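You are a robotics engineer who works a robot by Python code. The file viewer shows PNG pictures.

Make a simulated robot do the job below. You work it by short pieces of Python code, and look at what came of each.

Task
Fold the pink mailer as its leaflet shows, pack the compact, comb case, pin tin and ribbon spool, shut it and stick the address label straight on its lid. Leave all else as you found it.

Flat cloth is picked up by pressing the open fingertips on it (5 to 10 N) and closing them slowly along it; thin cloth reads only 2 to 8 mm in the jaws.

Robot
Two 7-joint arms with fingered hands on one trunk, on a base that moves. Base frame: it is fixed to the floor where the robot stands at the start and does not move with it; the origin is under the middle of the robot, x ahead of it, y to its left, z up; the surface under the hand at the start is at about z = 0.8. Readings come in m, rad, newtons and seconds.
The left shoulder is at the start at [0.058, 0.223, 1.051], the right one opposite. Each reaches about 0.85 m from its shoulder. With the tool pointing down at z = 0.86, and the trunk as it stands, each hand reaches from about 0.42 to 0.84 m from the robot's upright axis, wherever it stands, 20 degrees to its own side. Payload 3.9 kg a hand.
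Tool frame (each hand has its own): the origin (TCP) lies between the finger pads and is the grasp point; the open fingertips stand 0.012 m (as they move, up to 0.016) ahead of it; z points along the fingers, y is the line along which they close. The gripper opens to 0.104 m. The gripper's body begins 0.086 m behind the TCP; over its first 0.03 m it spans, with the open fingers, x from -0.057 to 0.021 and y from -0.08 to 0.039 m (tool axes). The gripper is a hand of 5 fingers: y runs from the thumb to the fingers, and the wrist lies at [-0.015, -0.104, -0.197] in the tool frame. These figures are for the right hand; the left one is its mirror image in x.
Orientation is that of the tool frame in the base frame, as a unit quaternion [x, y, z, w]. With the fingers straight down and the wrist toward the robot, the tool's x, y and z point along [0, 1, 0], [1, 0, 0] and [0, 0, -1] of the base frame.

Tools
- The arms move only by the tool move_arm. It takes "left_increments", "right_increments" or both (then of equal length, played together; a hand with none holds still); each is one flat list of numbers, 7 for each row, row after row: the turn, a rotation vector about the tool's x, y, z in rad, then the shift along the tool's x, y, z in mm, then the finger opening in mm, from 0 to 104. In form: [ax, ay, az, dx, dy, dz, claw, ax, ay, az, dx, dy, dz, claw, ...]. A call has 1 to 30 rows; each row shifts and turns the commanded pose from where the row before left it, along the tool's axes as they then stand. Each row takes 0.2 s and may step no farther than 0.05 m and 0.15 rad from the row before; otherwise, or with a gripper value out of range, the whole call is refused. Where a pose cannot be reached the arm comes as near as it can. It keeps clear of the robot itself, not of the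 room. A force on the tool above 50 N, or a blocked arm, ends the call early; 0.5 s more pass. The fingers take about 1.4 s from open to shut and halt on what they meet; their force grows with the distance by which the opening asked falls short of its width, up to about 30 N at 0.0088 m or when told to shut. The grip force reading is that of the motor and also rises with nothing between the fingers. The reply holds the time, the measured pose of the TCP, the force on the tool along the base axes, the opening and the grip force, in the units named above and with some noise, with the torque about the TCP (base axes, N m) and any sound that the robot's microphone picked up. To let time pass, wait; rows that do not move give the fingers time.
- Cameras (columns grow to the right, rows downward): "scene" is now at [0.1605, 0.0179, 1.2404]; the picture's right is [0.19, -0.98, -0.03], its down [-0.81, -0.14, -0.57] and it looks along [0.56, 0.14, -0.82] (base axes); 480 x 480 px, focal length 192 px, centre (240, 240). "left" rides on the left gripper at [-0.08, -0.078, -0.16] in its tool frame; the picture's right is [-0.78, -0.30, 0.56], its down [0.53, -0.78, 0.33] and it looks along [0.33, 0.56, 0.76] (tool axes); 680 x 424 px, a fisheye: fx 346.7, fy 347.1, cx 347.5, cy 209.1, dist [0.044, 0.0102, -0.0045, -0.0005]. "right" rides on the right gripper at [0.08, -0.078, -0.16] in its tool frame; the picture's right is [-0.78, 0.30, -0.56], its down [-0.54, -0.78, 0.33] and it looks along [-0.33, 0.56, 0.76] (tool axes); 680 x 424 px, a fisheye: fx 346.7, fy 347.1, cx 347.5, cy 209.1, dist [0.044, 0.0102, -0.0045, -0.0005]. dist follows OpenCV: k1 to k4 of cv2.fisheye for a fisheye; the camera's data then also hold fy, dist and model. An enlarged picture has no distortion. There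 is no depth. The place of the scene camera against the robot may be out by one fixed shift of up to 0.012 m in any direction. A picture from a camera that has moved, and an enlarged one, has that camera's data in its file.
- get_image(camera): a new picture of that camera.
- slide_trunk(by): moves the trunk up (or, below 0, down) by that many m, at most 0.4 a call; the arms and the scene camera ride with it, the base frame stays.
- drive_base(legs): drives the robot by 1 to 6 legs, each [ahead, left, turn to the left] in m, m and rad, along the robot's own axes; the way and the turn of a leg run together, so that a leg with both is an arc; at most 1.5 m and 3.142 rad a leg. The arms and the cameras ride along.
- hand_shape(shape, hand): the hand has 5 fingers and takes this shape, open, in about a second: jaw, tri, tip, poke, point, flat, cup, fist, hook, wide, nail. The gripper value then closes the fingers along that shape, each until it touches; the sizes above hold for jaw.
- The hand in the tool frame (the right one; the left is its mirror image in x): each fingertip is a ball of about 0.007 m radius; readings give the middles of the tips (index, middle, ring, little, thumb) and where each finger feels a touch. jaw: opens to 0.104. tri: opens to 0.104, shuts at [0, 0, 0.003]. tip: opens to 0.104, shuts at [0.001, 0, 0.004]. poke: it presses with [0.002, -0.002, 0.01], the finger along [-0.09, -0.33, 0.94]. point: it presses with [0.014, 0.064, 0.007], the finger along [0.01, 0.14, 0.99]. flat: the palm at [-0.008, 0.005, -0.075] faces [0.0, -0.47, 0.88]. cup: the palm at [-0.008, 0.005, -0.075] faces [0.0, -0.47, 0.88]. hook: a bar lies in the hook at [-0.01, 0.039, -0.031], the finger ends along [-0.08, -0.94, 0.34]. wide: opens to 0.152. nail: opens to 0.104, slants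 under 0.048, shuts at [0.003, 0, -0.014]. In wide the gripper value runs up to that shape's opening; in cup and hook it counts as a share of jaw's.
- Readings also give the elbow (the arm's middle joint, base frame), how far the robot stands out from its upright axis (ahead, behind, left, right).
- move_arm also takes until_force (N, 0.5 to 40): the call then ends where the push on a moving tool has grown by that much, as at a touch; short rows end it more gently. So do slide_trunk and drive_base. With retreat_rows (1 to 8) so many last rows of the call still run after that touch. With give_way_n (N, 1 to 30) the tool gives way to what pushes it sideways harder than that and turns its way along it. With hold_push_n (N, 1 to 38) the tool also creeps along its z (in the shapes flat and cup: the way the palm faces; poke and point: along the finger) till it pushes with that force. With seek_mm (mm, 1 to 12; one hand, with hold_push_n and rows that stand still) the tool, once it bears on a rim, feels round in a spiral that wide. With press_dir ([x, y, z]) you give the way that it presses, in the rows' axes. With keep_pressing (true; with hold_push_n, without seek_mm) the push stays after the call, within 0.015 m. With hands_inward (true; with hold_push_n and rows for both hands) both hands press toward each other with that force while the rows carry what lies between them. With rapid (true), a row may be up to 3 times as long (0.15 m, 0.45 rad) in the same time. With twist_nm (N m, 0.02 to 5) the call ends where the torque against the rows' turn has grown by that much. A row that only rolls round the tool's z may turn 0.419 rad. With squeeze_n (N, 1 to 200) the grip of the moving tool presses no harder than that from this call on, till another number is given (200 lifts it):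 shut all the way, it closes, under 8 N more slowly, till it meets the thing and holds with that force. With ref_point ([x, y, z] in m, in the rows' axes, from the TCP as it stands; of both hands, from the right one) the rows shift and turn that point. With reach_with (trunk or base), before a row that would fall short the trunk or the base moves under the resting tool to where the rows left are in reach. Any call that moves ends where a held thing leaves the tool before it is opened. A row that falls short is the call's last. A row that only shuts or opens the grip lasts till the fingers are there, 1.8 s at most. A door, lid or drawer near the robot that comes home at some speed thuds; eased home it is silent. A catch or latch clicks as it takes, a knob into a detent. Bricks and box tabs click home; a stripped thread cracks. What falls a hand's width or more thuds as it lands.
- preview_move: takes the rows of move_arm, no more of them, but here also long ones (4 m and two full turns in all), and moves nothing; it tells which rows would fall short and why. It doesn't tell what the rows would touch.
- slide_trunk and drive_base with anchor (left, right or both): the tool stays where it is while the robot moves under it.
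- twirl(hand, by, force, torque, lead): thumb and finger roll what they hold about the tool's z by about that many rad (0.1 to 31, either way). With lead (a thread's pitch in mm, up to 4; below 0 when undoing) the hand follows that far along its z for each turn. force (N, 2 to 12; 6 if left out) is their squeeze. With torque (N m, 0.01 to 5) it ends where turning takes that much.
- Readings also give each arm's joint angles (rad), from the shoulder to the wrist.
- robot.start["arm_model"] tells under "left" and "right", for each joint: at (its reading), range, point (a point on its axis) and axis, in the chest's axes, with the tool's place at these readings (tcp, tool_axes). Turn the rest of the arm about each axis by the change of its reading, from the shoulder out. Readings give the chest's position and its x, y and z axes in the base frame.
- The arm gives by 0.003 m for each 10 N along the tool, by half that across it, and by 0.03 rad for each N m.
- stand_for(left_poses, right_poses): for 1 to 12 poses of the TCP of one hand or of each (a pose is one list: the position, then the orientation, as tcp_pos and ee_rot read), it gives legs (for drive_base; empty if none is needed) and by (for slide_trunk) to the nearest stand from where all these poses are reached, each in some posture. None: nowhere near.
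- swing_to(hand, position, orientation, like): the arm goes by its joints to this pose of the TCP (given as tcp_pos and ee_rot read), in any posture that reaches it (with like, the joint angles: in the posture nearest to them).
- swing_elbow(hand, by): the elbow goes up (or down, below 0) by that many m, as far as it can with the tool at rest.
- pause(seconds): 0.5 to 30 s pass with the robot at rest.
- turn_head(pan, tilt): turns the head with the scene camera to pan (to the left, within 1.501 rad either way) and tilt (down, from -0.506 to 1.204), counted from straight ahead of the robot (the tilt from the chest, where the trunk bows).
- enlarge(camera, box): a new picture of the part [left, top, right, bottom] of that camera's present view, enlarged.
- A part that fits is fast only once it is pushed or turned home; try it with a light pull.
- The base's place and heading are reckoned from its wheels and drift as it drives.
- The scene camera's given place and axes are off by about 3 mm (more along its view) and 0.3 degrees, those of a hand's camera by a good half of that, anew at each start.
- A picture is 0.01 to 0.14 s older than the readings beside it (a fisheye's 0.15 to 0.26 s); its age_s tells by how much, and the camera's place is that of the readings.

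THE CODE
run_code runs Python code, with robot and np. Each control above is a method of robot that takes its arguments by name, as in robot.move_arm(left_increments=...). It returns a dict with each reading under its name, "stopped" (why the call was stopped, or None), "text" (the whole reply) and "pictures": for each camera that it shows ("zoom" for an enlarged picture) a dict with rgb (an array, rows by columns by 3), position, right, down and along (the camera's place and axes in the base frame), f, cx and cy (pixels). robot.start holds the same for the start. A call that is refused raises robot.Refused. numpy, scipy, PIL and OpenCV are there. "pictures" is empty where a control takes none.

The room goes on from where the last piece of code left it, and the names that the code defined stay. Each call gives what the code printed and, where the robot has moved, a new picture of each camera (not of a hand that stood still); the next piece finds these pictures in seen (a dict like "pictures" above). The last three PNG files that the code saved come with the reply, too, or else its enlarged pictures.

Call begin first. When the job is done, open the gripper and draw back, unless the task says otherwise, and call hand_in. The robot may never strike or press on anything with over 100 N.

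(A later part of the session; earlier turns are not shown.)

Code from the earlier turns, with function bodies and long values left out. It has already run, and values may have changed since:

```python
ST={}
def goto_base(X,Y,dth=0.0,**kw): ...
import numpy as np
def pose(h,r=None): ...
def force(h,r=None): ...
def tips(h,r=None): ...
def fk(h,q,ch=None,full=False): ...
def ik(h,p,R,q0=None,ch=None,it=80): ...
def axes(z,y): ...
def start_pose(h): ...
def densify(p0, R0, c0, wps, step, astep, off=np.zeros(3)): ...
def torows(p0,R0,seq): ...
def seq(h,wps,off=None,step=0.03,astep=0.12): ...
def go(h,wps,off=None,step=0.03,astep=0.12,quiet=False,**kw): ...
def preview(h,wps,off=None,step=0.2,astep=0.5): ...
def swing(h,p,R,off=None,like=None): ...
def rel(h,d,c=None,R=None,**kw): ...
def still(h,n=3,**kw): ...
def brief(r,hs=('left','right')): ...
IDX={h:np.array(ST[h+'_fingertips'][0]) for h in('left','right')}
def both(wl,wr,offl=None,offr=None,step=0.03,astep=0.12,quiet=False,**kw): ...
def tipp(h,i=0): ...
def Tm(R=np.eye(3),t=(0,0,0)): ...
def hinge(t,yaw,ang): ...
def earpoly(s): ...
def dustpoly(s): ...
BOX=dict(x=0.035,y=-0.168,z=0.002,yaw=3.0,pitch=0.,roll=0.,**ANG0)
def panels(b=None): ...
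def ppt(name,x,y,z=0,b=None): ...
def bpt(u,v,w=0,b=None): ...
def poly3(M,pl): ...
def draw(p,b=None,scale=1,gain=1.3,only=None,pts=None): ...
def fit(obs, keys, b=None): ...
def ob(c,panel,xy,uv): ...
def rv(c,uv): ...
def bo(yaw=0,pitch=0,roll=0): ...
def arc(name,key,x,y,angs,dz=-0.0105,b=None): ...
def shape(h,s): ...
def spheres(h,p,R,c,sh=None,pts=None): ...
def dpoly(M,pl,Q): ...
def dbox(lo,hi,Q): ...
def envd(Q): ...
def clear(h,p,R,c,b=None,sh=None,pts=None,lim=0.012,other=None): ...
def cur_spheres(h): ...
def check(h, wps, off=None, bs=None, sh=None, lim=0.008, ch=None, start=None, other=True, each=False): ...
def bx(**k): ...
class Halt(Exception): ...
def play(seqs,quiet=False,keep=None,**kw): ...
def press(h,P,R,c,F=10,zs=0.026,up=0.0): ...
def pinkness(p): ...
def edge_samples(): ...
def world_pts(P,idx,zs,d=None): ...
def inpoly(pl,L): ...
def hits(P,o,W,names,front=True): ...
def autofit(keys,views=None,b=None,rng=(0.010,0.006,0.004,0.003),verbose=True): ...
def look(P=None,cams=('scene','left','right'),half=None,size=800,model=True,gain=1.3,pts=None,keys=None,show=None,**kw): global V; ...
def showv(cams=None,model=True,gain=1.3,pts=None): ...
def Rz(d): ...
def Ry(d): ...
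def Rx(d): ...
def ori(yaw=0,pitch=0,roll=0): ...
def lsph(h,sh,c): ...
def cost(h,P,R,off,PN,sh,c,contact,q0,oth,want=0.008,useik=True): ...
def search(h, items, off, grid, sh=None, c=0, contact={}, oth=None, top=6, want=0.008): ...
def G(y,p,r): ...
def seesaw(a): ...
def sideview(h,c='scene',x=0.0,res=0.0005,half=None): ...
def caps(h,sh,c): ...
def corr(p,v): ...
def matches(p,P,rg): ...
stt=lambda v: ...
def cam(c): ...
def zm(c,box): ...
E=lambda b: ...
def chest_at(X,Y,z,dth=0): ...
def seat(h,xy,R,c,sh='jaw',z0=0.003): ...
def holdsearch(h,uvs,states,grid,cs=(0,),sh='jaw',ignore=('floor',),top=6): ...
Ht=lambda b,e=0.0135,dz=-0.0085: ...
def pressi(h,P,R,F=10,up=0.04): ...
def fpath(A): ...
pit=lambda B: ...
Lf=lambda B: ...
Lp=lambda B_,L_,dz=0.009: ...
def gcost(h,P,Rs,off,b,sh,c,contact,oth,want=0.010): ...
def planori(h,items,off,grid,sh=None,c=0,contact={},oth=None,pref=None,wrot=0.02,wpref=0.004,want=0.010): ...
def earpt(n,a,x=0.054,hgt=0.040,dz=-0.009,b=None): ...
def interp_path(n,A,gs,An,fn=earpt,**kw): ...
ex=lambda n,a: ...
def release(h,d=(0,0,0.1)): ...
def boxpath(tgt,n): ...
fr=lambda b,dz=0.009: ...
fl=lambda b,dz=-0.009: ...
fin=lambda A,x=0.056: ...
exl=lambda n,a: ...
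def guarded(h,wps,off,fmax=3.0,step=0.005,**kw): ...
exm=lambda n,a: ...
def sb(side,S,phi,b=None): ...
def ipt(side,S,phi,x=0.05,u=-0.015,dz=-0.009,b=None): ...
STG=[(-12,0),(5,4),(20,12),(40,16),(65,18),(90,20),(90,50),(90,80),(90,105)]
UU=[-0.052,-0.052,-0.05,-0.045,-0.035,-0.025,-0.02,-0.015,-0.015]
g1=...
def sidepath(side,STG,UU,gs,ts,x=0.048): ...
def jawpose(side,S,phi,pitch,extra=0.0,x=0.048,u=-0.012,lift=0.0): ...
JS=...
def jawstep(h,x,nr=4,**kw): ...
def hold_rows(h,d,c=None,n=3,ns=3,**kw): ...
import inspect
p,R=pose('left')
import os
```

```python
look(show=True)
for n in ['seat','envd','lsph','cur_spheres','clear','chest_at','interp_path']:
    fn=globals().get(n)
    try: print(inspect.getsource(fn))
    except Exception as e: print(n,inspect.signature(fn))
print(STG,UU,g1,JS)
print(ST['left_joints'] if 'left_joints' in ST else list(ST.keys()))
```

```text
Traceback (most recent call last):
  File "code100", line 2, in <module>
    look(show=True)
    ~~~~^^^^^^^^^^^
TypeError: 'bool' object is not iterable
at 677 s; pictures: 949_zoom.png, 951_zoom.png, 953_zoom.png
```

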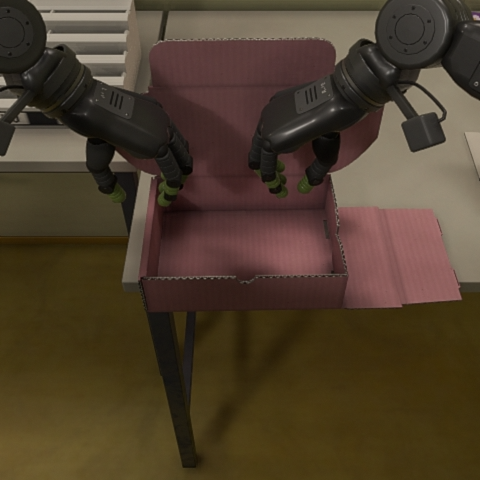

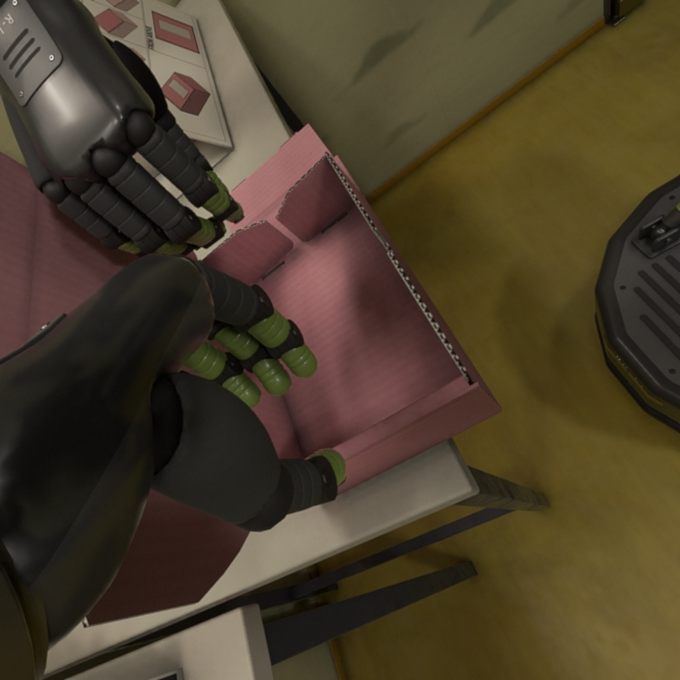

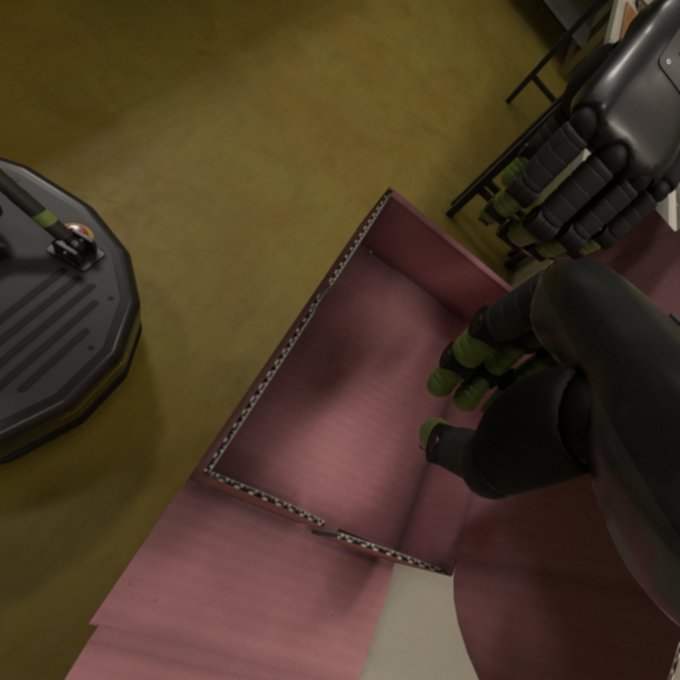

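```python
print(STG,UU,g1,JS)
print(list(ST.keys()))
print(ST.get('left_joints'),ST.get('right_joints'))
sts=[sb('R',S,ph) for S,ph in STG]+[sb('R',90,180)]
res=holdsearch('left',[(u,v) for u in (-0.01,0.0,0.01,0.02) for v in (0.04,0.052,0.06)],sts,[(-90,0,2),(-90,0,0),(-80,0,2)],cs=(10,))
for r_ in res[:8]: print(r_)
```

```text
[(-12, 0), (5, 4), (20, 12), (40, 16), (65, 18), (90, 20), (90, 50), (90, 80), (90, 105)] [-0.052, -0.052, -0.05, -0.045, -0.035, -0.025, -0.02, -0.015, -0.015] [(-50, 50, -20), (-60, 60, -30), (-60, 50, -30), (-50, 30, -20), (-50, 20, -10), (-50, 20, 0), (-50, 20, 0), (-50, 10, 0), (-50, 0, 0)] [(69, 72, 20, 0.035), (80, 76, 20, 0.022), (90, 82, 20, 0.01), (90, 95, 20, 0.004), (90, 110, 15, 0), (90, 125, 10, 0), (90, 140, 5, 0), (90, 155, 0, 0), (90, 168, 0, 0), (90, 180, 0, 0)]
['stopped', 'text', 'time_s', 'left_tcp_pos', 'left_ee_rot', 'left_wrist_force', 'left_mean force', 'left_wrist_torque', 'left_finger_gap', 'left_gripper_force', 'left_shape', 'left_fingertips', 'left_joint angles', 'left_elbow', 'right_tcp_pos', 'right_ee_rot', 'right_wrist_force', 'right_mean force', 'right_wrist_torque', 'right_finger_gap', 'right_gripper_force', 'right_shape', 'right_fingertips', 'right_joint angles', 'right_elbow', 'trunk travel left (down, up)', 'robot x, y, heading', 'stands out', 'chest position', 'chest axes', 'head pan, tilt', "left joints allow a turn about the tool's z of", 'right hand out of reach, approached as far as the arm can', "right joints allow a turn about the tool's z of", 'left_touch', 'stopped in row 8 (left hand)', 'stopped in row 9 (left hand)', 'right_touch', 'stopped in row 10 (right hand)', 'stopped in row 7 (left hand)', 'stopped in row 3 (left hand)', 'stopped in row 6 (left hand)', 'stopped in row 5 (left hand)', 'stopped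 in row 7 (right hand)', 'heard', 'stopped in row 6 (right hand)']
None None
((0.0115, 'IL'), (-0.01, 0.04), (-80, 0, 2), 10, 'I', array([ 0.0241, -0.0984,  0.0147]))
((0.0115, 'IL'), (0.0, 0.04), (-80, 0, 2), 10, 'I', array([ 0.0341, -0.0982,  0.0147]))
((0.0111, 'IL'), (-0.01, 0.04), (-90, 0, 2), 10, 'I', array([ 0.0262, -0.0992,  0.0147]))
((0.0111, 'IL'), (0.0, 0.04), (-90, 0, 2), 10, 'I', array([ 0.0362, -0.099 ,  0.0147]))
((0.0111, 'IL'), (-0.01, 0.04), (-90, 0, 0), 10, 'I', array([ 0.0263, -0.0992,  0.0145]))
((0.0111, 'IL'), (0.0, 0.04), (-90, 0, 0), 10, 'I', array([ 0.0363, -0.099 ,  0.0145]))
((0.0074, 'L'), (0.01, 0.04), (-90, 0, 2), 10, 'I', array([ 0.0462, -0.0988,  0.0147]))
((0.006, 'B'), (0.01, 0.04), (-80, 0, 2), 10, 'I', array([ 0.0441, -0.098 ,  0.0147]))
at 677 s; pictures: none, as the robot has not moved
```

```python
print(np.round(ST['left_joint angles'],2),np.round(ST['right_joint angles'],2))
RLh=bo(-90,0,2)
Ph=bpt(0.003,0.054); Ph[2]=0.0145
print(Ph)
check('left',[([Ph[0],Ph[1],0.14],RLh,10),([Ph[0],Ph[1],0.016],RLh,10)])
g2=[(-a,b,-c) for a,b,c in g1]
ts=np.linspace(0,8,17)
wp=sidepath('R',STG,UU,g2,ts)
S_=np.array(STG,float)
bs=[sb('R',np.interp(t,np.arange(9),S_[:,0]),np.interp(t,np.arange(9),S_[:,1])) for t in ts]
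for x in wp: print(np.round(x[0],3))
```

```text
[ 0.98  0.53 -0.85  1.42  1.5  -1.42 -0.91] [ 1.24  0.5  -1.29  1.35  1.73 -1.14 -0.9 ]
[ 0.0332 -0.0963  0.0145]
0 ok m0.66 
1 ok m0.78 floor:I=1 floor:M=2 floor:T=2 table:I=4 table:M=5 table:T=5 floor:R=6
[-0.015 -0.388 -0.033]
[-0.015 -0.392 -0.013]
[-0.015 -0.393  0.007]
[-0.014 -0.391  0.027]
[-0.014 -0.385  0.046]
[-0.011 -0.375  0.067]
[-0.009 -0.36   0.086]
[-0.005 -0.339  0.104]
[-0.    -0.314  0.118]
[ 0.004 -0.287  0.125]
[ 0.009 -0.259  0.126]
[ 0.011 -0.245  0.122]
[ 0.013 -0.233  0.115]
[ 0.015 -0.224  0.105]
[ 0.018 -0.217  0.093]
[ 0.018 -0.214  0.082]
[ 0.018 -0.213  0.071]
at 677 s; pictures: none, as the robot has not moved
```

```python
# right hand first moves up/right a little to make room
p,R=pose('right')
check('right',[([-0.02,-0.33,0.17],bo(70,10,0),10)])
go('right',[([-0.02,-0.33,0.17],bo(70,10,0),10)],quiet=True)
go('left',[([Ph[0],Ph[1],0.14],RLh,10),(None,None,10,4)],quiet=True)
press('left',Ph,RLh,10,F=17)
shape('right','point')
look(keys=['x','y','yaw'])
```

```text
0 ok m0.76 
  off target left [ 0.0004 -0.0003  0.0093] 0.003
t=685.3 | L p=[ 0.0357 -0.0978  0.0156] F=[-2.5  1.3 17.8] gap=8.6 gf=0.0 touch:I[ 0.026 -0.11   0.003],T[ 0.032 -0.082  0.004]
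x=0.0320 y=-0.1506 yaw=1.2 | n [260, 132, 211] med 0.75
at 687 s; pictures: scene, right, left
```

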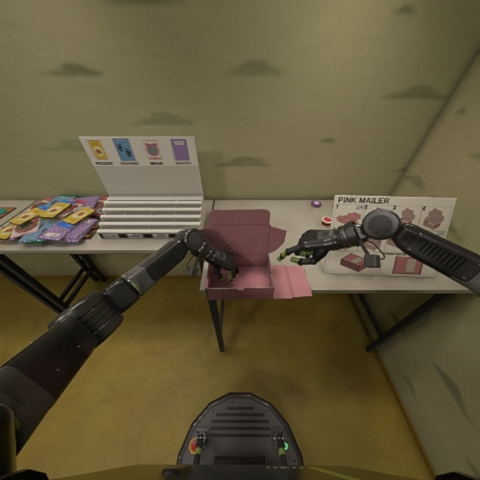

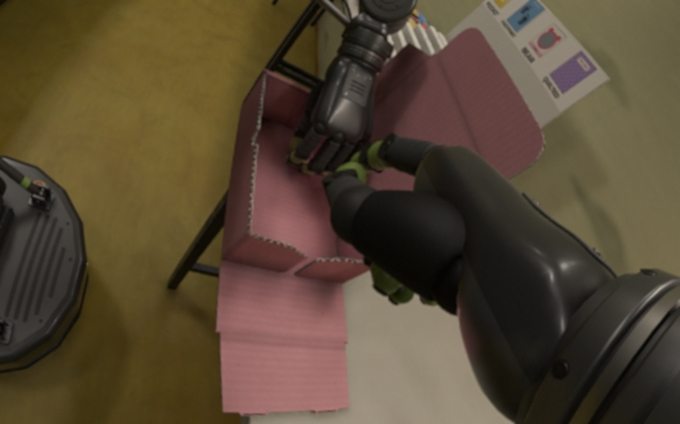

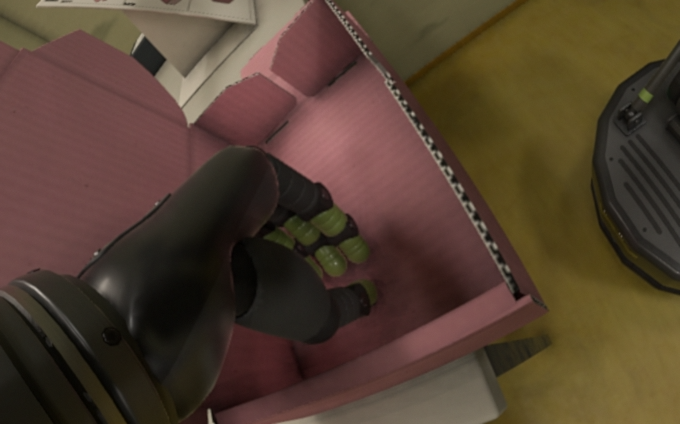

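```python
oth=cur_spheres('left')
STG2=[(0,0),(5,4),(20,12),(40,16),(65,18),(90,20),(90,50),(90,80),(90,105)]
UU2=[-0.056,-0.056,-0.052,-0.045,-0.035,-0.025,-0.02,-0.015,-0.015]
items=[(ipt('R',S,ph,x=0.048,u=u),sb('R',S,ph)) for (S,ph),u in zip(STG2,UU2)]
GRD=G(range(0,81,10),range(0,91,10),range(-10,41,10))
g2=planori('right',items,IDX['right'],GRD,contact={'IR':'I'},oth=oth,pref=(50,30,10))
for (P,b) in items: print(np.round(P,3))
print(poly3(*panels(BOX)['IR']).round(3))
```

```text
[((70, 80, 40), 3), ((60, 70, 40), 2), ((50, 50, 30), 1), ((50, 40, 20), 0), ((50, 30, 20), 0), ((50, 30, 20), 0), ((50, 20, 20), 0), ((40, 10, 20), 0), ((30, 0, 20), 1)]
[-0.019 -0.393 -0.008]
[-0.019 -0.393  0.007]
[-0.015 -0.385  0.046]
[-0.009 -0.36   0.086]
[ 0.    -0.314  0.118]
[ 0.009 -0.259  0.126]
[ 0.014 -0.234  0.115]
[ 0.018 -0.217  0.093]
[ 0.018 -0.213  0.071]
[[-0.036 -0.345  0.002]
 [-0.032 -0.411  0.002]
 [-0.016 -0.411  0.002]
 [-0.015 -0.414  0.002]
 [ 0.009 -0.413  0.002]
 [ 0.01  -0.41   0.002]
 [ 0.064 -0.409  0.002]
 [ 0.065 -0.412  0.002]
 [ 0.089 -0.412  0.002]
 [ 0.09  -0.409  0.002]
 [ 0.106 -0.408  0.002]
 [ 0.108 -0.342  0.002]]
at 687 s; pictures: none, as the robot has not moved
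```

```python
STG2=[(-3,0),(5,4),(20,12),(40,16),(65,18),(90,20),(90,50),(90,80),(90,105)]
UU2=[-0.058,-0.058,-0.054,-0.047,-0.035,-0.025,-0.02,-0.015,-0.015]
g2=[(50,70,30),(50,70,30),(50,50,30),(50,40,20),(50,30,20),(50,30,15),(50,20,10),(50,10,5),(50,0,0)]
ts=np.linspace(0,8,17)
wp=sidepath('R',STG2,UU2,g2,ts)
S_=np.array(STG2,float)
bs=[sb('R',max(0,np.interp(t,np.arange(9),S_[:,0])),np.interp(t,np.arange(9),S_[:,1])) for t in ts]
P0,R0_=wp[0]
pre=[(P0+[-0.07,0,0.12],R0_),(P0+[-0.06,0,0.0],R0_)]
check('right',pre+wp,IDX['right'],bs=[BOX]*2+bs,lim=0.02)
print(R0_.round(2))
```

```text
0 ok m0.48 
1 ok m0.42 
2 ok m0.10 IR:I=3 table:I=8
3 ok m0.38 IR:I=-3 table:I=8
4 ok m0.45 IR:I=-2 table:I=10 table:L=17
5 ok m0.57 IR:I=-2 table:L=6 table:R=17 table:P=17
6 ok m0.65 IR:I=-1 table:L=9 IR:T=19
7 ok m0.71 IR:I=0
8 ok m0.77 IR:I=0
9 ok m0.81 IR:I=0
10 ok m0.85 IR:I=0
11 ok m0.83 IR:I=0
12 ok m0.79 IR:I=0
13 ok m0.77 IR:I=0
14 ok m0.75 IR:I=0
15 ok m0.75 IR:I=0
16 ok m0.76 IR:I=0 IR:T=16 TR:T=18
17 ok m0.76 IR:I=0 IR:T=12 TR:T=13
18 ok m0.77 IR:I=0 IR:T=8 TR:T=8 SR:T=16 EFR:T=17
[[-0.67  0.58  0.46]
 [ 0.54 -0.03  0.84]
 [ 0.5   0.81 -0.3 ]]
at 687 s; pictures: none, as the robot has not moved
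```

```python
g2=[(50,70,30),(50,70,30),(50,55,30),(50,40,20),(50,30,20),(50,30,15),(50,20,10),(50,10,5),(50,0,0)]
wp=sidepath('R',STG2,UU2,g2,ts)
go('right',pre,IDX['right'])
print(tips('right').round(3) if not isinstance(tips('right'),dict) else tips('right'))
guarded('right',[(wp[0][0]+[-0.02,0,0],wp[0][1]),wp[0]],IDX['right'],fmax=2.5)
print(tipp('right',0))
look(keys=['x','y','yaw'])
```

```text
t=691.5 | R p=[-0.1066 -0.3969 -0.0728] F=[ 0.1 -0.2 -0.5] gap=0.0 gf=0.0
[[-0.079 -0.391 -0.014]
 [-0.131 -0.45  -0.066]
 [-0.123 -0.463 -0.074]
 [-0.118 -0.474 -0.079]
 [-0.113 -0.41  -0.03 ]]
forces [0.1, 0.2]
[-0.0204 -0.3935 -0.0154]
x=0.0313 y=-0.1503 yaw=1.2 | n [263, 129, 153] med 0.61
at 696 s; pictures: scene, right
```

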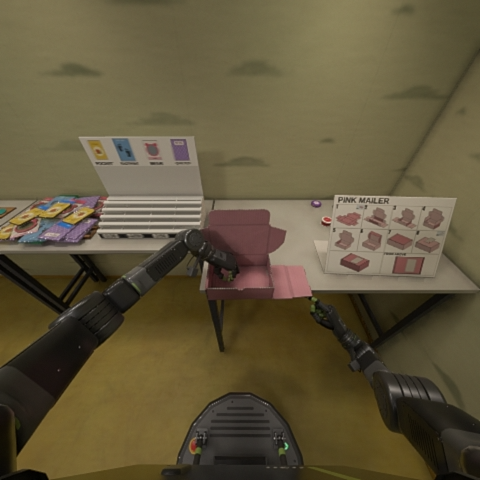

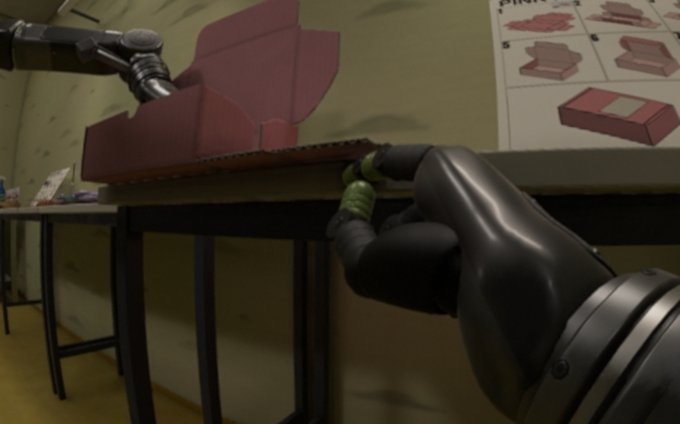

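```python
guarded('right',wp[1:11],IDX['right'],fmax=5)
BOX.update(sb('R',80,20))
look(keys=['x','y','yaw','SR','TR','IR'])
```

```text
forces [0.3, 0.6, 0.8, 0.7, 1.2, 1.0, 0.8, 1.2, 0.9, 1.5]
x=0.0317 y=-0.1503 yaw=1.1 SR=89.4(+-2) TR=1.2(+-20) IR=18.7(+-19) | n [218, 105, 209] med 0.75
at 715 s; pictures: scene, right
```

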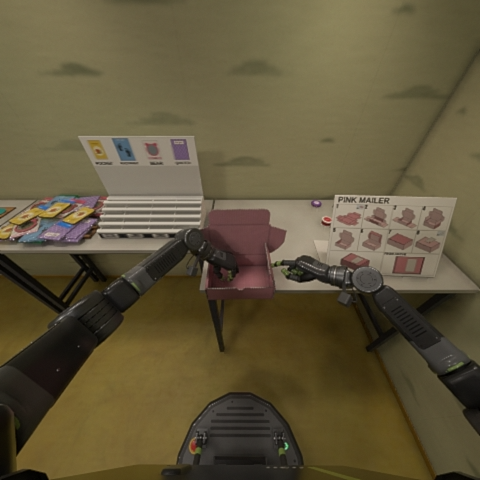

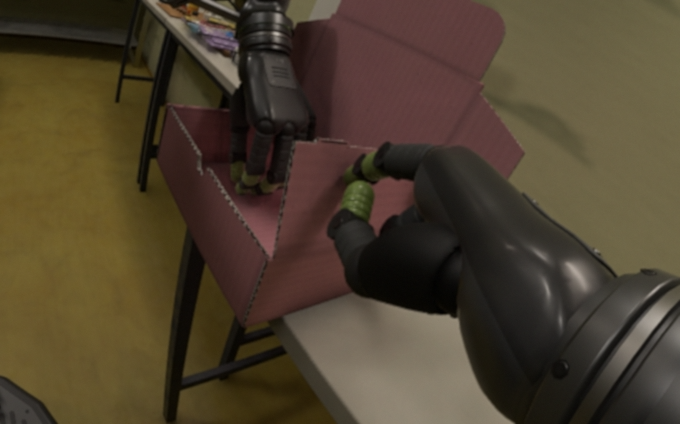

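```python
ex=[(ipt('R',90,ph,x=0.048,u=-0.015),bo(50,0,0)) for ph in (113,120)]
check('right',ex,IDX['right'],bs=[sb('R',90,113),sb('R',90,120)],start=None)
guarded('right',wp[11:]+ex,IDX['right'],fmax=6)
BOX.update(sb('R',90,120))
look(keys=['x','y','yaw','SR','TR','IR'])
print(tips('right').round(3))
```

```text
0 ok m0.75 IR:I=0 IR:T=2 TR:T=2
1 ok m0.78 IR:T=-4 TR:T=-3 IR:I=0 EFR:T=5 SR:T=5
forces [2.0, 2.1, 2.5, 2.3, 1.8, 2.2, 2.4, 1.6]
x=0.0317 y=-0.1502 yaw=1.2 SR=89.4 TR=67.6(+-7) IR=39.2(+-12) | n [215, 97, 110] med 0.68
[[ 0.017 -0.215  0.057]
 [-0.008 -0.284  0.114]
 [ 0.003 -0.296  0.12 ]
 [ 0.012 -0.303  0.124]
 [-0.005 -0.237  0.084]]
at 726 s; pictures: scene, right
```

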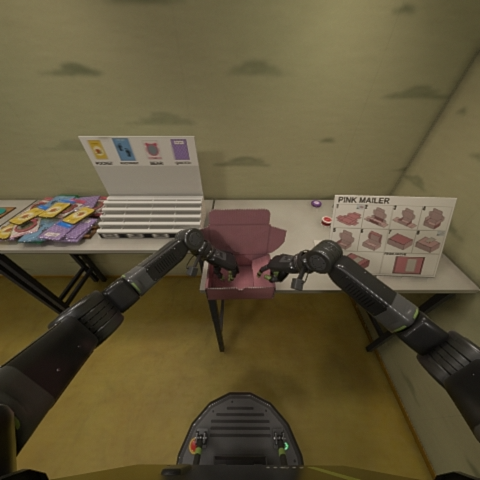

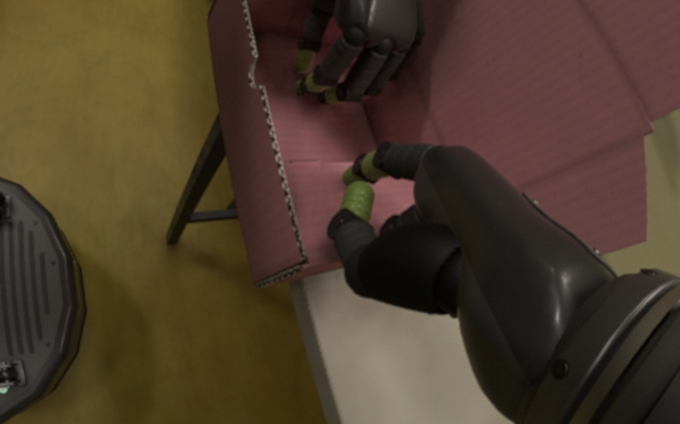

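```python
bk=[(ipt('R',S,ph,x=0.048,u=-0.015),bo(50,pt,0)) for S,ph,pt in [(90,105,0),(87,90,5),(78,78,10),(68,68,10),(62,60,10)]]
bk.append((bk[-1][0]+[0,-0.01,0.06],bk[-1][1]))
go('right',bk,IDX['right'],step=0.01,quiet=True)
shape('right','jaw')
BOX.update(sb('R',69,72))
look(keys=['x','y','yaw','SR','TR','IR'])
print(BOX)
```

```text
x=0.0318 y=-0.1503 yaw=1.2 SR=68.6 TR=41.1(+-7) IR=32.4(+-7) | n [237, 104, 187] med 0.59
{'x': 0.031789953684387355, 'y': -0.1503433873823143, 'z': 0.0015, 'yaw': 1.1983489373105345, 'pitch': 0.0, 'roll': 0.0, 'F': 90.76164249548434, 'B': 87.71033974627537, 'L': 0.5, 'T': 3.015724752524753, 'DL': 0.0, 'DR': 0.0, 'EFL': 90.0, 'EFR': 91.96370624402302, 'EBL': 89.97385354293095, 'EBR': 88.15614483142755, 'SL': 90.0, 'SR': 68.64678157522499, 'TL': 90.0, 'TR': 41.12873514948917, 'IL': 90.0, 'IR': 32.417227941977956}
at 731 s; pictures: scene, right
```

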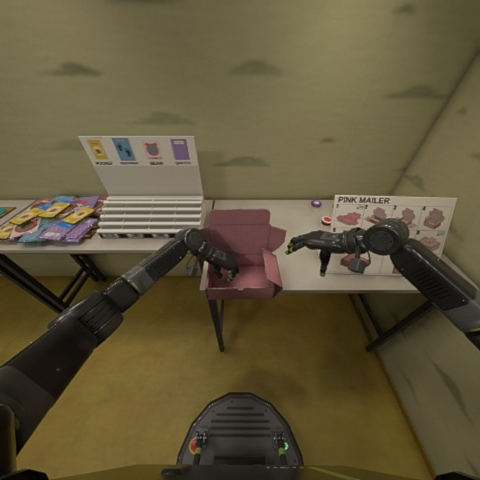

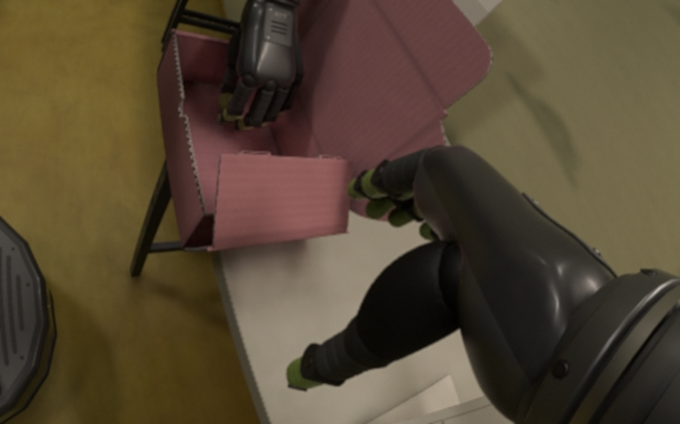

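```python
wj=[jawpose('R',S,ph,pt,ex_) for S,ph,pt,ex_ in JS]
for x in wj: print(np.round(x[0],3),round(x[2]))
a0=(wj[0][0]+[0,0,0.07],wj[0][1],wj[0][2])
check('right',[a0]+wj,bs=[BOX]+[sb('R',S,ph) for S,ph,_,_ in JS],lim=0.012)
```

```text
[ 0.023 -0.303  0.098] 78
[ 0.022 -0.276  0.093] 68
[ 0.022 -0.253  0.082] 61
[ 0.022 -0.249  0.071] 58
[ 0.022 -0.246  0.062] 52
[ 0.022 -0.248  0.052] 48
[ 0.022 -0.25   0.043] 41
[ 0.022 -0.255  0.036] 32
[ 0.022 -0.259  0.03 ] 22
[ 0.022 -0.264  0.026] 12
0 ok m0.60 
1 ok m0.64 IR:M=1 IR:I=1 IR:R=4
2 ok m0.68 IR:I=0 IR:M=0 IR:R=4
3 ok m0.71 IR:I=0 IR:M=0 IR:R=4 SR:T=10 TR:T=11
4 ok m0.71 IR:M=0 IR:I=0 IR:R=4 SR:T=4 EFR:T=10 TR:T=10
5 ok m0.73 IR:M=0 IR:I=0 SR:T=0 IR:R=3 EFR:T=5 TR:T=10 EBR:T=12
6 ok m0.75 IR:M=-0 IR:I=-0 SR:T=-0 IR:R=3 EFR:T=5 EBR:T=12 TR:T=12 IR:L=12
7 ok m0.76 IR:I=-0 IR:M=-0 SR:T=-0 IR:R=2 EFR:T=5 IR:L=10 EBR:T=11
8 ok m0.76 IR:M=-0 IR:I=-0 SR:T=-0 IR:R=1 EFR:T=5 IR:L=7 TR:T=10 EBR:T=11
9 ok m0.78 IR:M=-1 IR:I=-1 SR:T=-0 IR:R=0 IR:L=3 EFR:T=5 EBR:T=11 TR:T=11 EFR:M=12 EFR:I=12
10 ok m0.78 IR:R=-1 IR:L=-1 IR:I=-1 IR:M=-1 SR:T=-0 EFR:I=2 EFR:M=2 EFR:T=5 EBR:L=5 EBR:R=6 SR:R=7 SR:L=7 SR:I=7 SR:M=7 EBR:M=7 IR:T=8 TR:L=11 EBR:T=11 floor:I=12 floor:M=12
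at 731 s; pictures: none, as the robot has not moved
```

```python
go('right',[a0,(None,None,a0[2],3)],quiet=True)
go('right',[wj[0]],step=0.01,quiet=True)
for x in wj[1:7]:
    r=jawstep('right',x)
    if np.linalg.norm(force('right'))>8: print('force'); break
BOX.update(sb('R',90,140))
look(keys=['x','y','yaw','SR','TR','IR'])
```

```text
t=738.1 | R p=[ 0.0204 -0.2741  0.0947] F=[0.2 0.  0.3] gap=65.9 gf=0.1 touch:M[ 0.027 -0.232  0.098]
t=740.0 | R p=[ 0.023  -0.2529  0.079 ] F=[-0.5 -0.2  0.7] gap=60.4 gf=0.1 touch:M[ 0.029 -0.213  0.079]
t=741.7 | R p=[ 0.0236 -0.2497  0.0717] F=[ 0.5 -0.   0.8] gap=57.3 gf=0.0 touch:M[ 0.031 -0.212  0.072]
t=743.4 | R p=[ 0.0222 -0.2466  0.0636] F=[ 0.3 -0.2  1.1] gap=52.1 gf=0.0 touch:M[ 0.032 -0.212  0.061]
t=745.1 | R p=[ 0.021  -0.2477  0.0512] F=[0.4 0.2 1.9] gap=46.5 gf=0.0 touch:M[ 0.033 -0.216  0.044]
t=746.8 | R p=[ 0.021  -0.2493  0.0436] F=[0.2 0.7 2.5] gap=34.7 gf=1.3 touch:I[ 0.014 -0.228  0.038],M[ 0.033 -0.225  0.035],T[ 0.022 -0.267  0.038]
x=0.0318 y=-0.1500 yaw=1.3 SR=89.1 TR=82.1(+-7) IR=15.7(+-8) | n [222, 100, 99] med 0.80
at 747 s; pictures: scene, right
```

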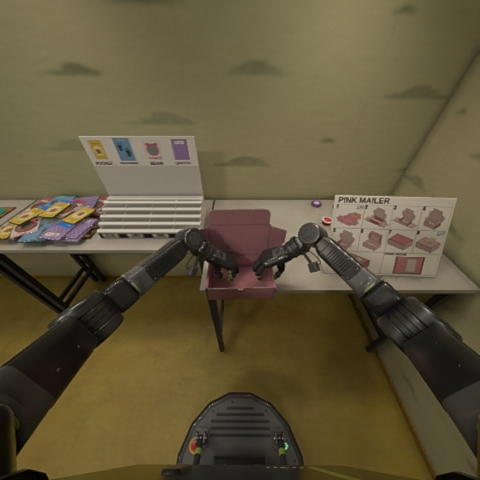

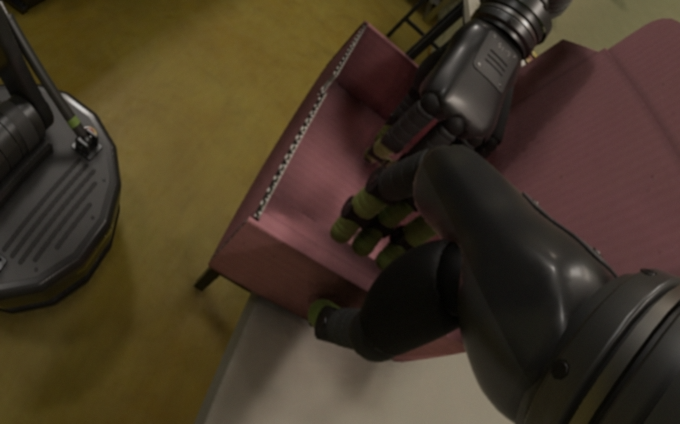

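```python
for x,zz in zip(wj[7:],(0.040,0.039,0.038)):
    P=x[0].copy(); P[2]=zz
    r=jawstep('right',(P,x[1],x[2]))
    if 'heard' in r: print('HEARD',r['heard'])
    if np.linalg.norm(force('right'))>10: print('force'); break
print(tips('right').round(4))
```

```text
t=749.1 | R p=[ 0.0215 -0.2524  0.0421] F=[-0.2  1.4  0.2] gap=29.9 gf=0.6 touch:I[ 0.017 -0.235  0.036],M[ 0.032 -0.235  0.036]
t=751.4 | R p=[ 0.0239 -0.2578  0.0414] F=[-0.3  1.   1. ] gap=21.1 gf=1.7 touch:I[ 0.018 -0.246  0.035],M[ 0.035 -0.246  0.035],T[ 0.024 -0.267  0.04 ]
t=753.2 | R p=[ 0.0213 -0.2617  0.0392] F=[0.1 1.4 7.9] gap=17.1 gf=20.2 touch:I[ 0.015 -0.25   0.034],M[ 0.032 -0.249  0.034],R[ 0.047 -0.251  0.038],T[ 0.022 -0.271  0.037]
[[ 0.0148 -0.2463  0.0348]
 [ 0.0311 -0.2462  0.0354]
 [ 0.0474 -0.2455  0.04  ]
 [ 0.0619 -0.2484  0.0517]
 [ 0.0219 -0.2747  0.0371]]
at 753 s; pictures: scene, right
```

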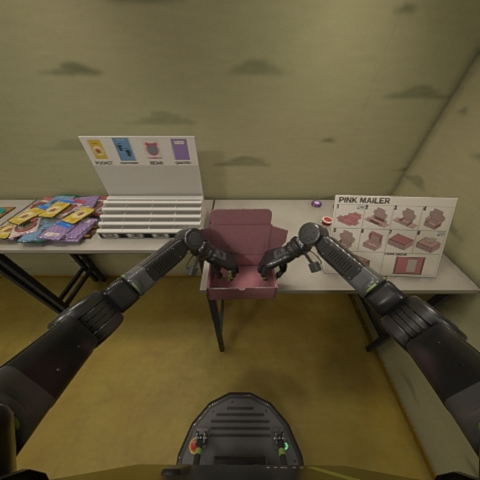

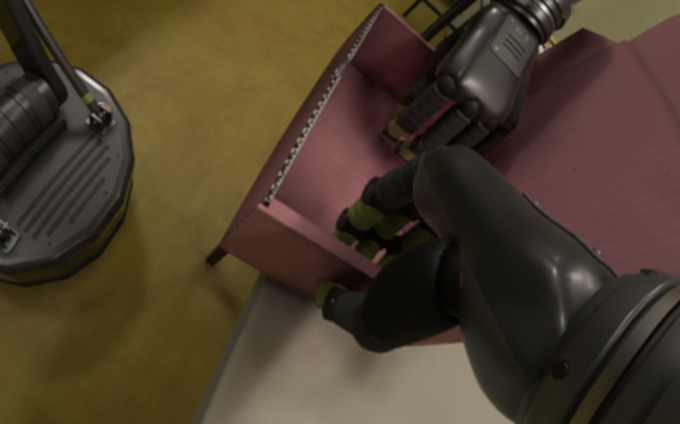

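```python
def hr(h,d,c=None,**kw):
    r=hold_rows(h,d,c,**kw)
    if r is not None and 'heard' in r: print('HEARD',r['heard'])
    return r
hr('right',[0,0,0.004])
hr('right',[0,-0.001,0.001],6)
print(tips('right').round(4))
```

```text
t=755.4 | R p=[ 0.0192 -0.2653  0.0412] F=[-0.2  0.5 -0. ] gap=17.8 gf=18.7 touch:I[ 0.013 -0.255  0.037],M[ 0.03  -0.254  0.037],R[ 0.046 -0.254  0.04 ],T[ 0.02  -0.276  0.039]
t=756.9 | R p=[ 0.0212 -0.2667  0.0418] F=[-0.3 -0.4  0.1] gap=14.5 gf=29.6 touch:I[ 0.014 -0.256  0.038],M[ 0.032 -0.256  0.038],R[ 0.048 -0.258  0.042],T[ 0.022 -0.276  0.04 ]
[[ 0.0145 -0.2521  0.0389]
 [ 0.0311 -0.2523  0.0389]
 [ 0.0483 -0.2519  0.0426]
 [ 0.0636 -0.2556  0.0539]
 [ 0.0216 -0.2801  0.039 ]]
at 757 s; pictures: scene, right
```

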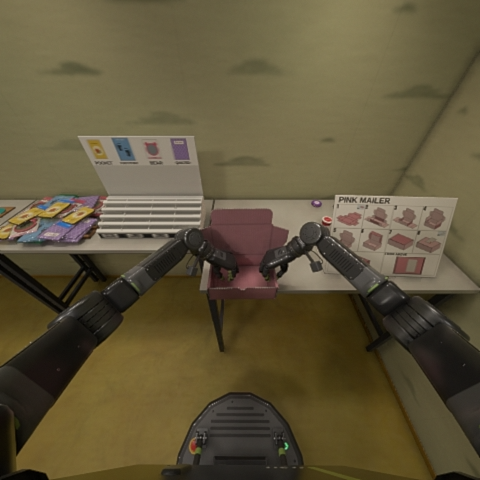

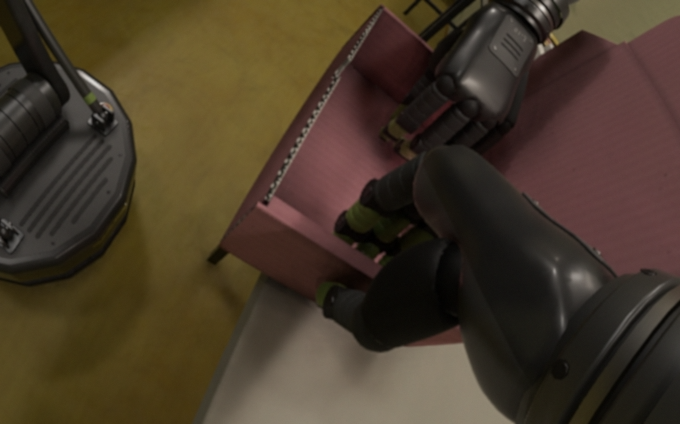

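```python
hr('right',[0,0,0.002],0)
hr('right',[0,0,0.002])
print(tips('right').round(4))
```

```text
t=758.9 | R p=[ 0.02   -0.2684  0.0444] F=[-0.2 -0.3 -0.9] gap=13.0 gf=29.5 touch:I[ 0.016 -0.259  0.041],M[ 0.03 -0.26  0.04],R[ 0.047 -0.26   0.045],T[ 0.02  -0.275  0.042]
t=760.4 | R p=[ 0.0206 -0.2676  0.0468] F=[-0.9 -2.2 -0.8] gap=12.1 gf=29.7 touch:I[ 0.016 -0.26   0.043],M[ 0.03  -0.261  0.044],R[ 0.048 -0.26   0.048],L[ 0.063 -0.261  0.059],T[ 0.021 -0.273  0.046]
[[ 0.0167 -0.2565  0.0439]
 [ 0.0315 -0.2559  0.0436]
 [ 0.0473 -0.2544  0.0478]
 [ 0.0625 -0.2549  0.0588]
 [ 0.0212 -0.2773  0.0459]]
at 760 s; pictures: scene, right
```

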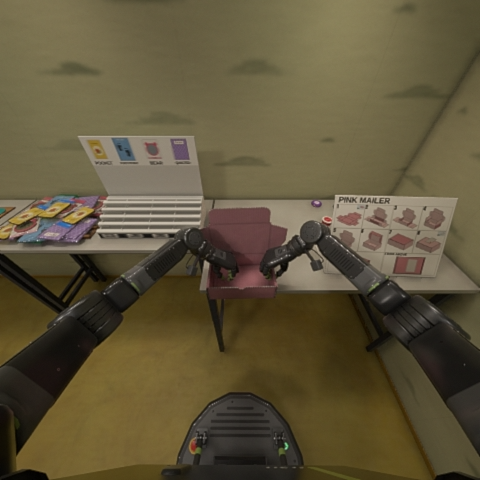

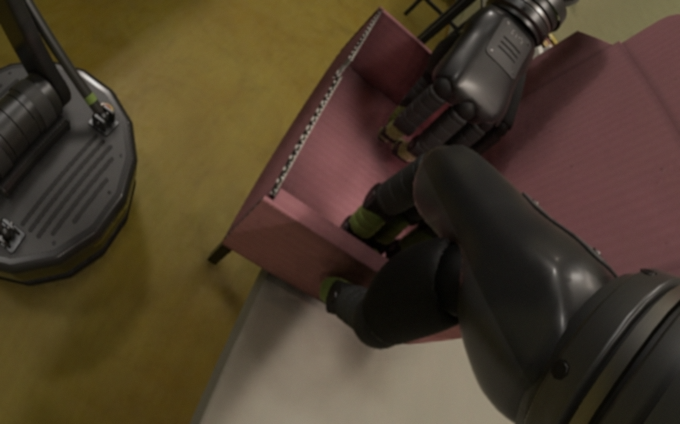

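```python
hr('right',[0,0.001,-0.004])
hr('right',[0,0,-0.003])
print(tips('right').round(4))
```

```text
t=762.0 | R p=[ 0.0189 -0.2656  0.0425] F=[-1.1 -1.5 -0.2] gap=8.3 gf=29.8 touch:I[ 0.014 -0.26   0.04 ],M[ 0.03  -0.259  0.039],R[ 0.045 -0.259  0.044],L[ 0.06  -0.26   0.055],T[ 0.019 -0.269  0.042]
t=763.4 | R p=[ 0.0187 -0.2654  0.0385] F=[-0.7  1.   0. ] gap=8.2 gf=29.9 touch:I[ 0.014 -0.259  0.035],M[ 0.031 -0.259  0.036],R[ 0.044 -0.26   0.039],L[ 0.061 -0.262  0.051],T[ 0.018 -0.268  0.038]
[[ 0.0142 -0.2551  0.0358]
 [ 0.0311 -0.2551  0.0357]
 [ 0.0461 -0.2546  0.0399]
 [ 0.0609 -0.2561  0.0502]
 [ 0.0186 -0.2742  0.0384]]
at 763 s; pictures: scene, right
```

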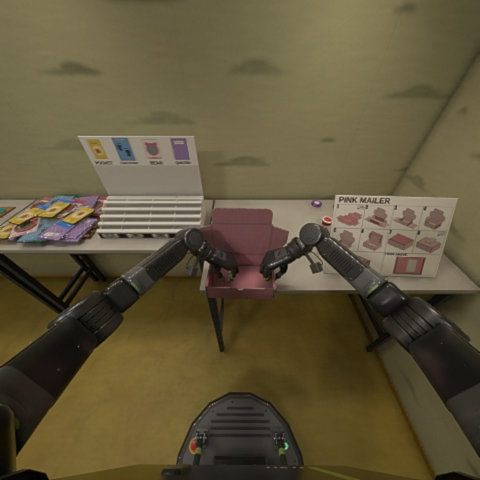

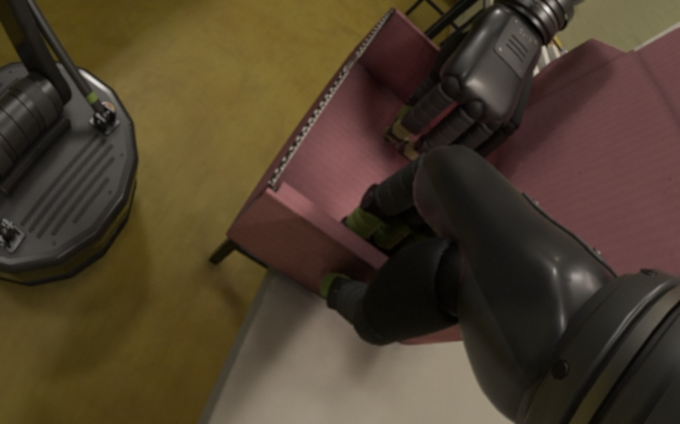

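```python
hr('right',[0,0,-0.003])
hr('right',[0,0,0.002],12)
print(tips('right').round(4))
```

```text
t=764.7 | R p=[ 0.0207 -0.2657  0.0393] F=[-1.3 -0.4  3.6] gap=8.2 gf=30.4 touch:I[ 0.015 -0.259  0.036],M[ 0.032 -0.26   0.036],R[ 0.046 -0.26   0.04 ],L[ 0.063 -0.261  0.052],T[ 0.021 -0.269  0.038]
t=766.6 | R p=[ 0.0203 -0.2652  0.0388] F=[-0.2 -0.1  0.7] gap=15.8 gf=4.6 touch:I[ 0.014 -0.259  0.036],T[ 0.021 -0.269  0.038] || heard: click, click
HEARD click, click
[[ 0.0147 -0.2518  0.0361]
 [ 0.0308 -0.254   0.0347]
 [ 0.0465 -0.2535  0.0404]
 [ 0.0618 -0.2541  0.0508]
 [ 0.0194 -0.2748  0.0369]]
at 767 s; pictures: scene, right, left
```

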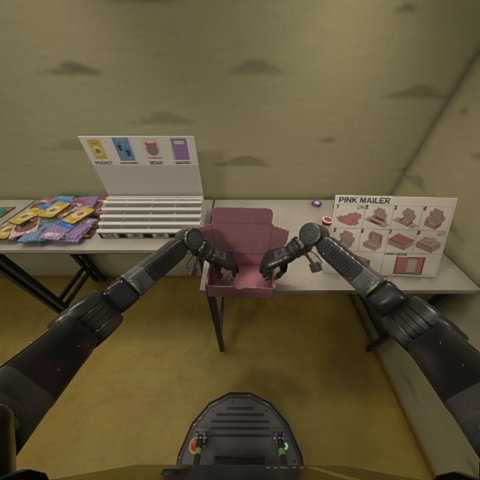

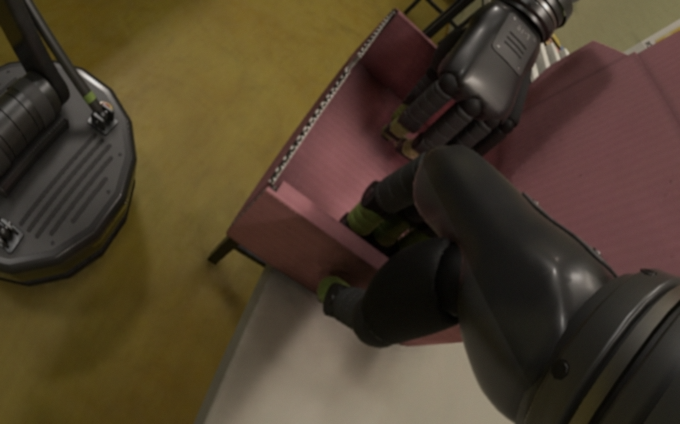

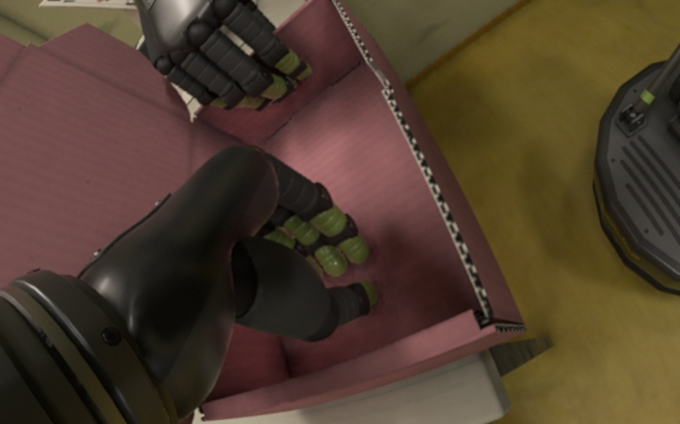

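```python
hr('right',[0,0,0.0],35)
p,R=start_pose('right')
go('right',[(p+[0,0,0.10],R,35)],step=0.01,quiet=True)
BOX.update(sb('R',90,180)); BOX.update(EFR=90,EBR=90)
look(keys=['x','y','yaw','F','B','L'])
look()
```

```text
t=769.1 | R p=[ 0.0203 -0.2652  0.0389] F=[-0.3 -0.   0.1] gap=34.7 gf=0.1
x=0.0384 y=-0.1523 yaw=-2.6 F=89.0 B=87.8 L=-0.4 | n [204, 113, 93] med 0.79
at 771 s; pictures: scene, right, left
```

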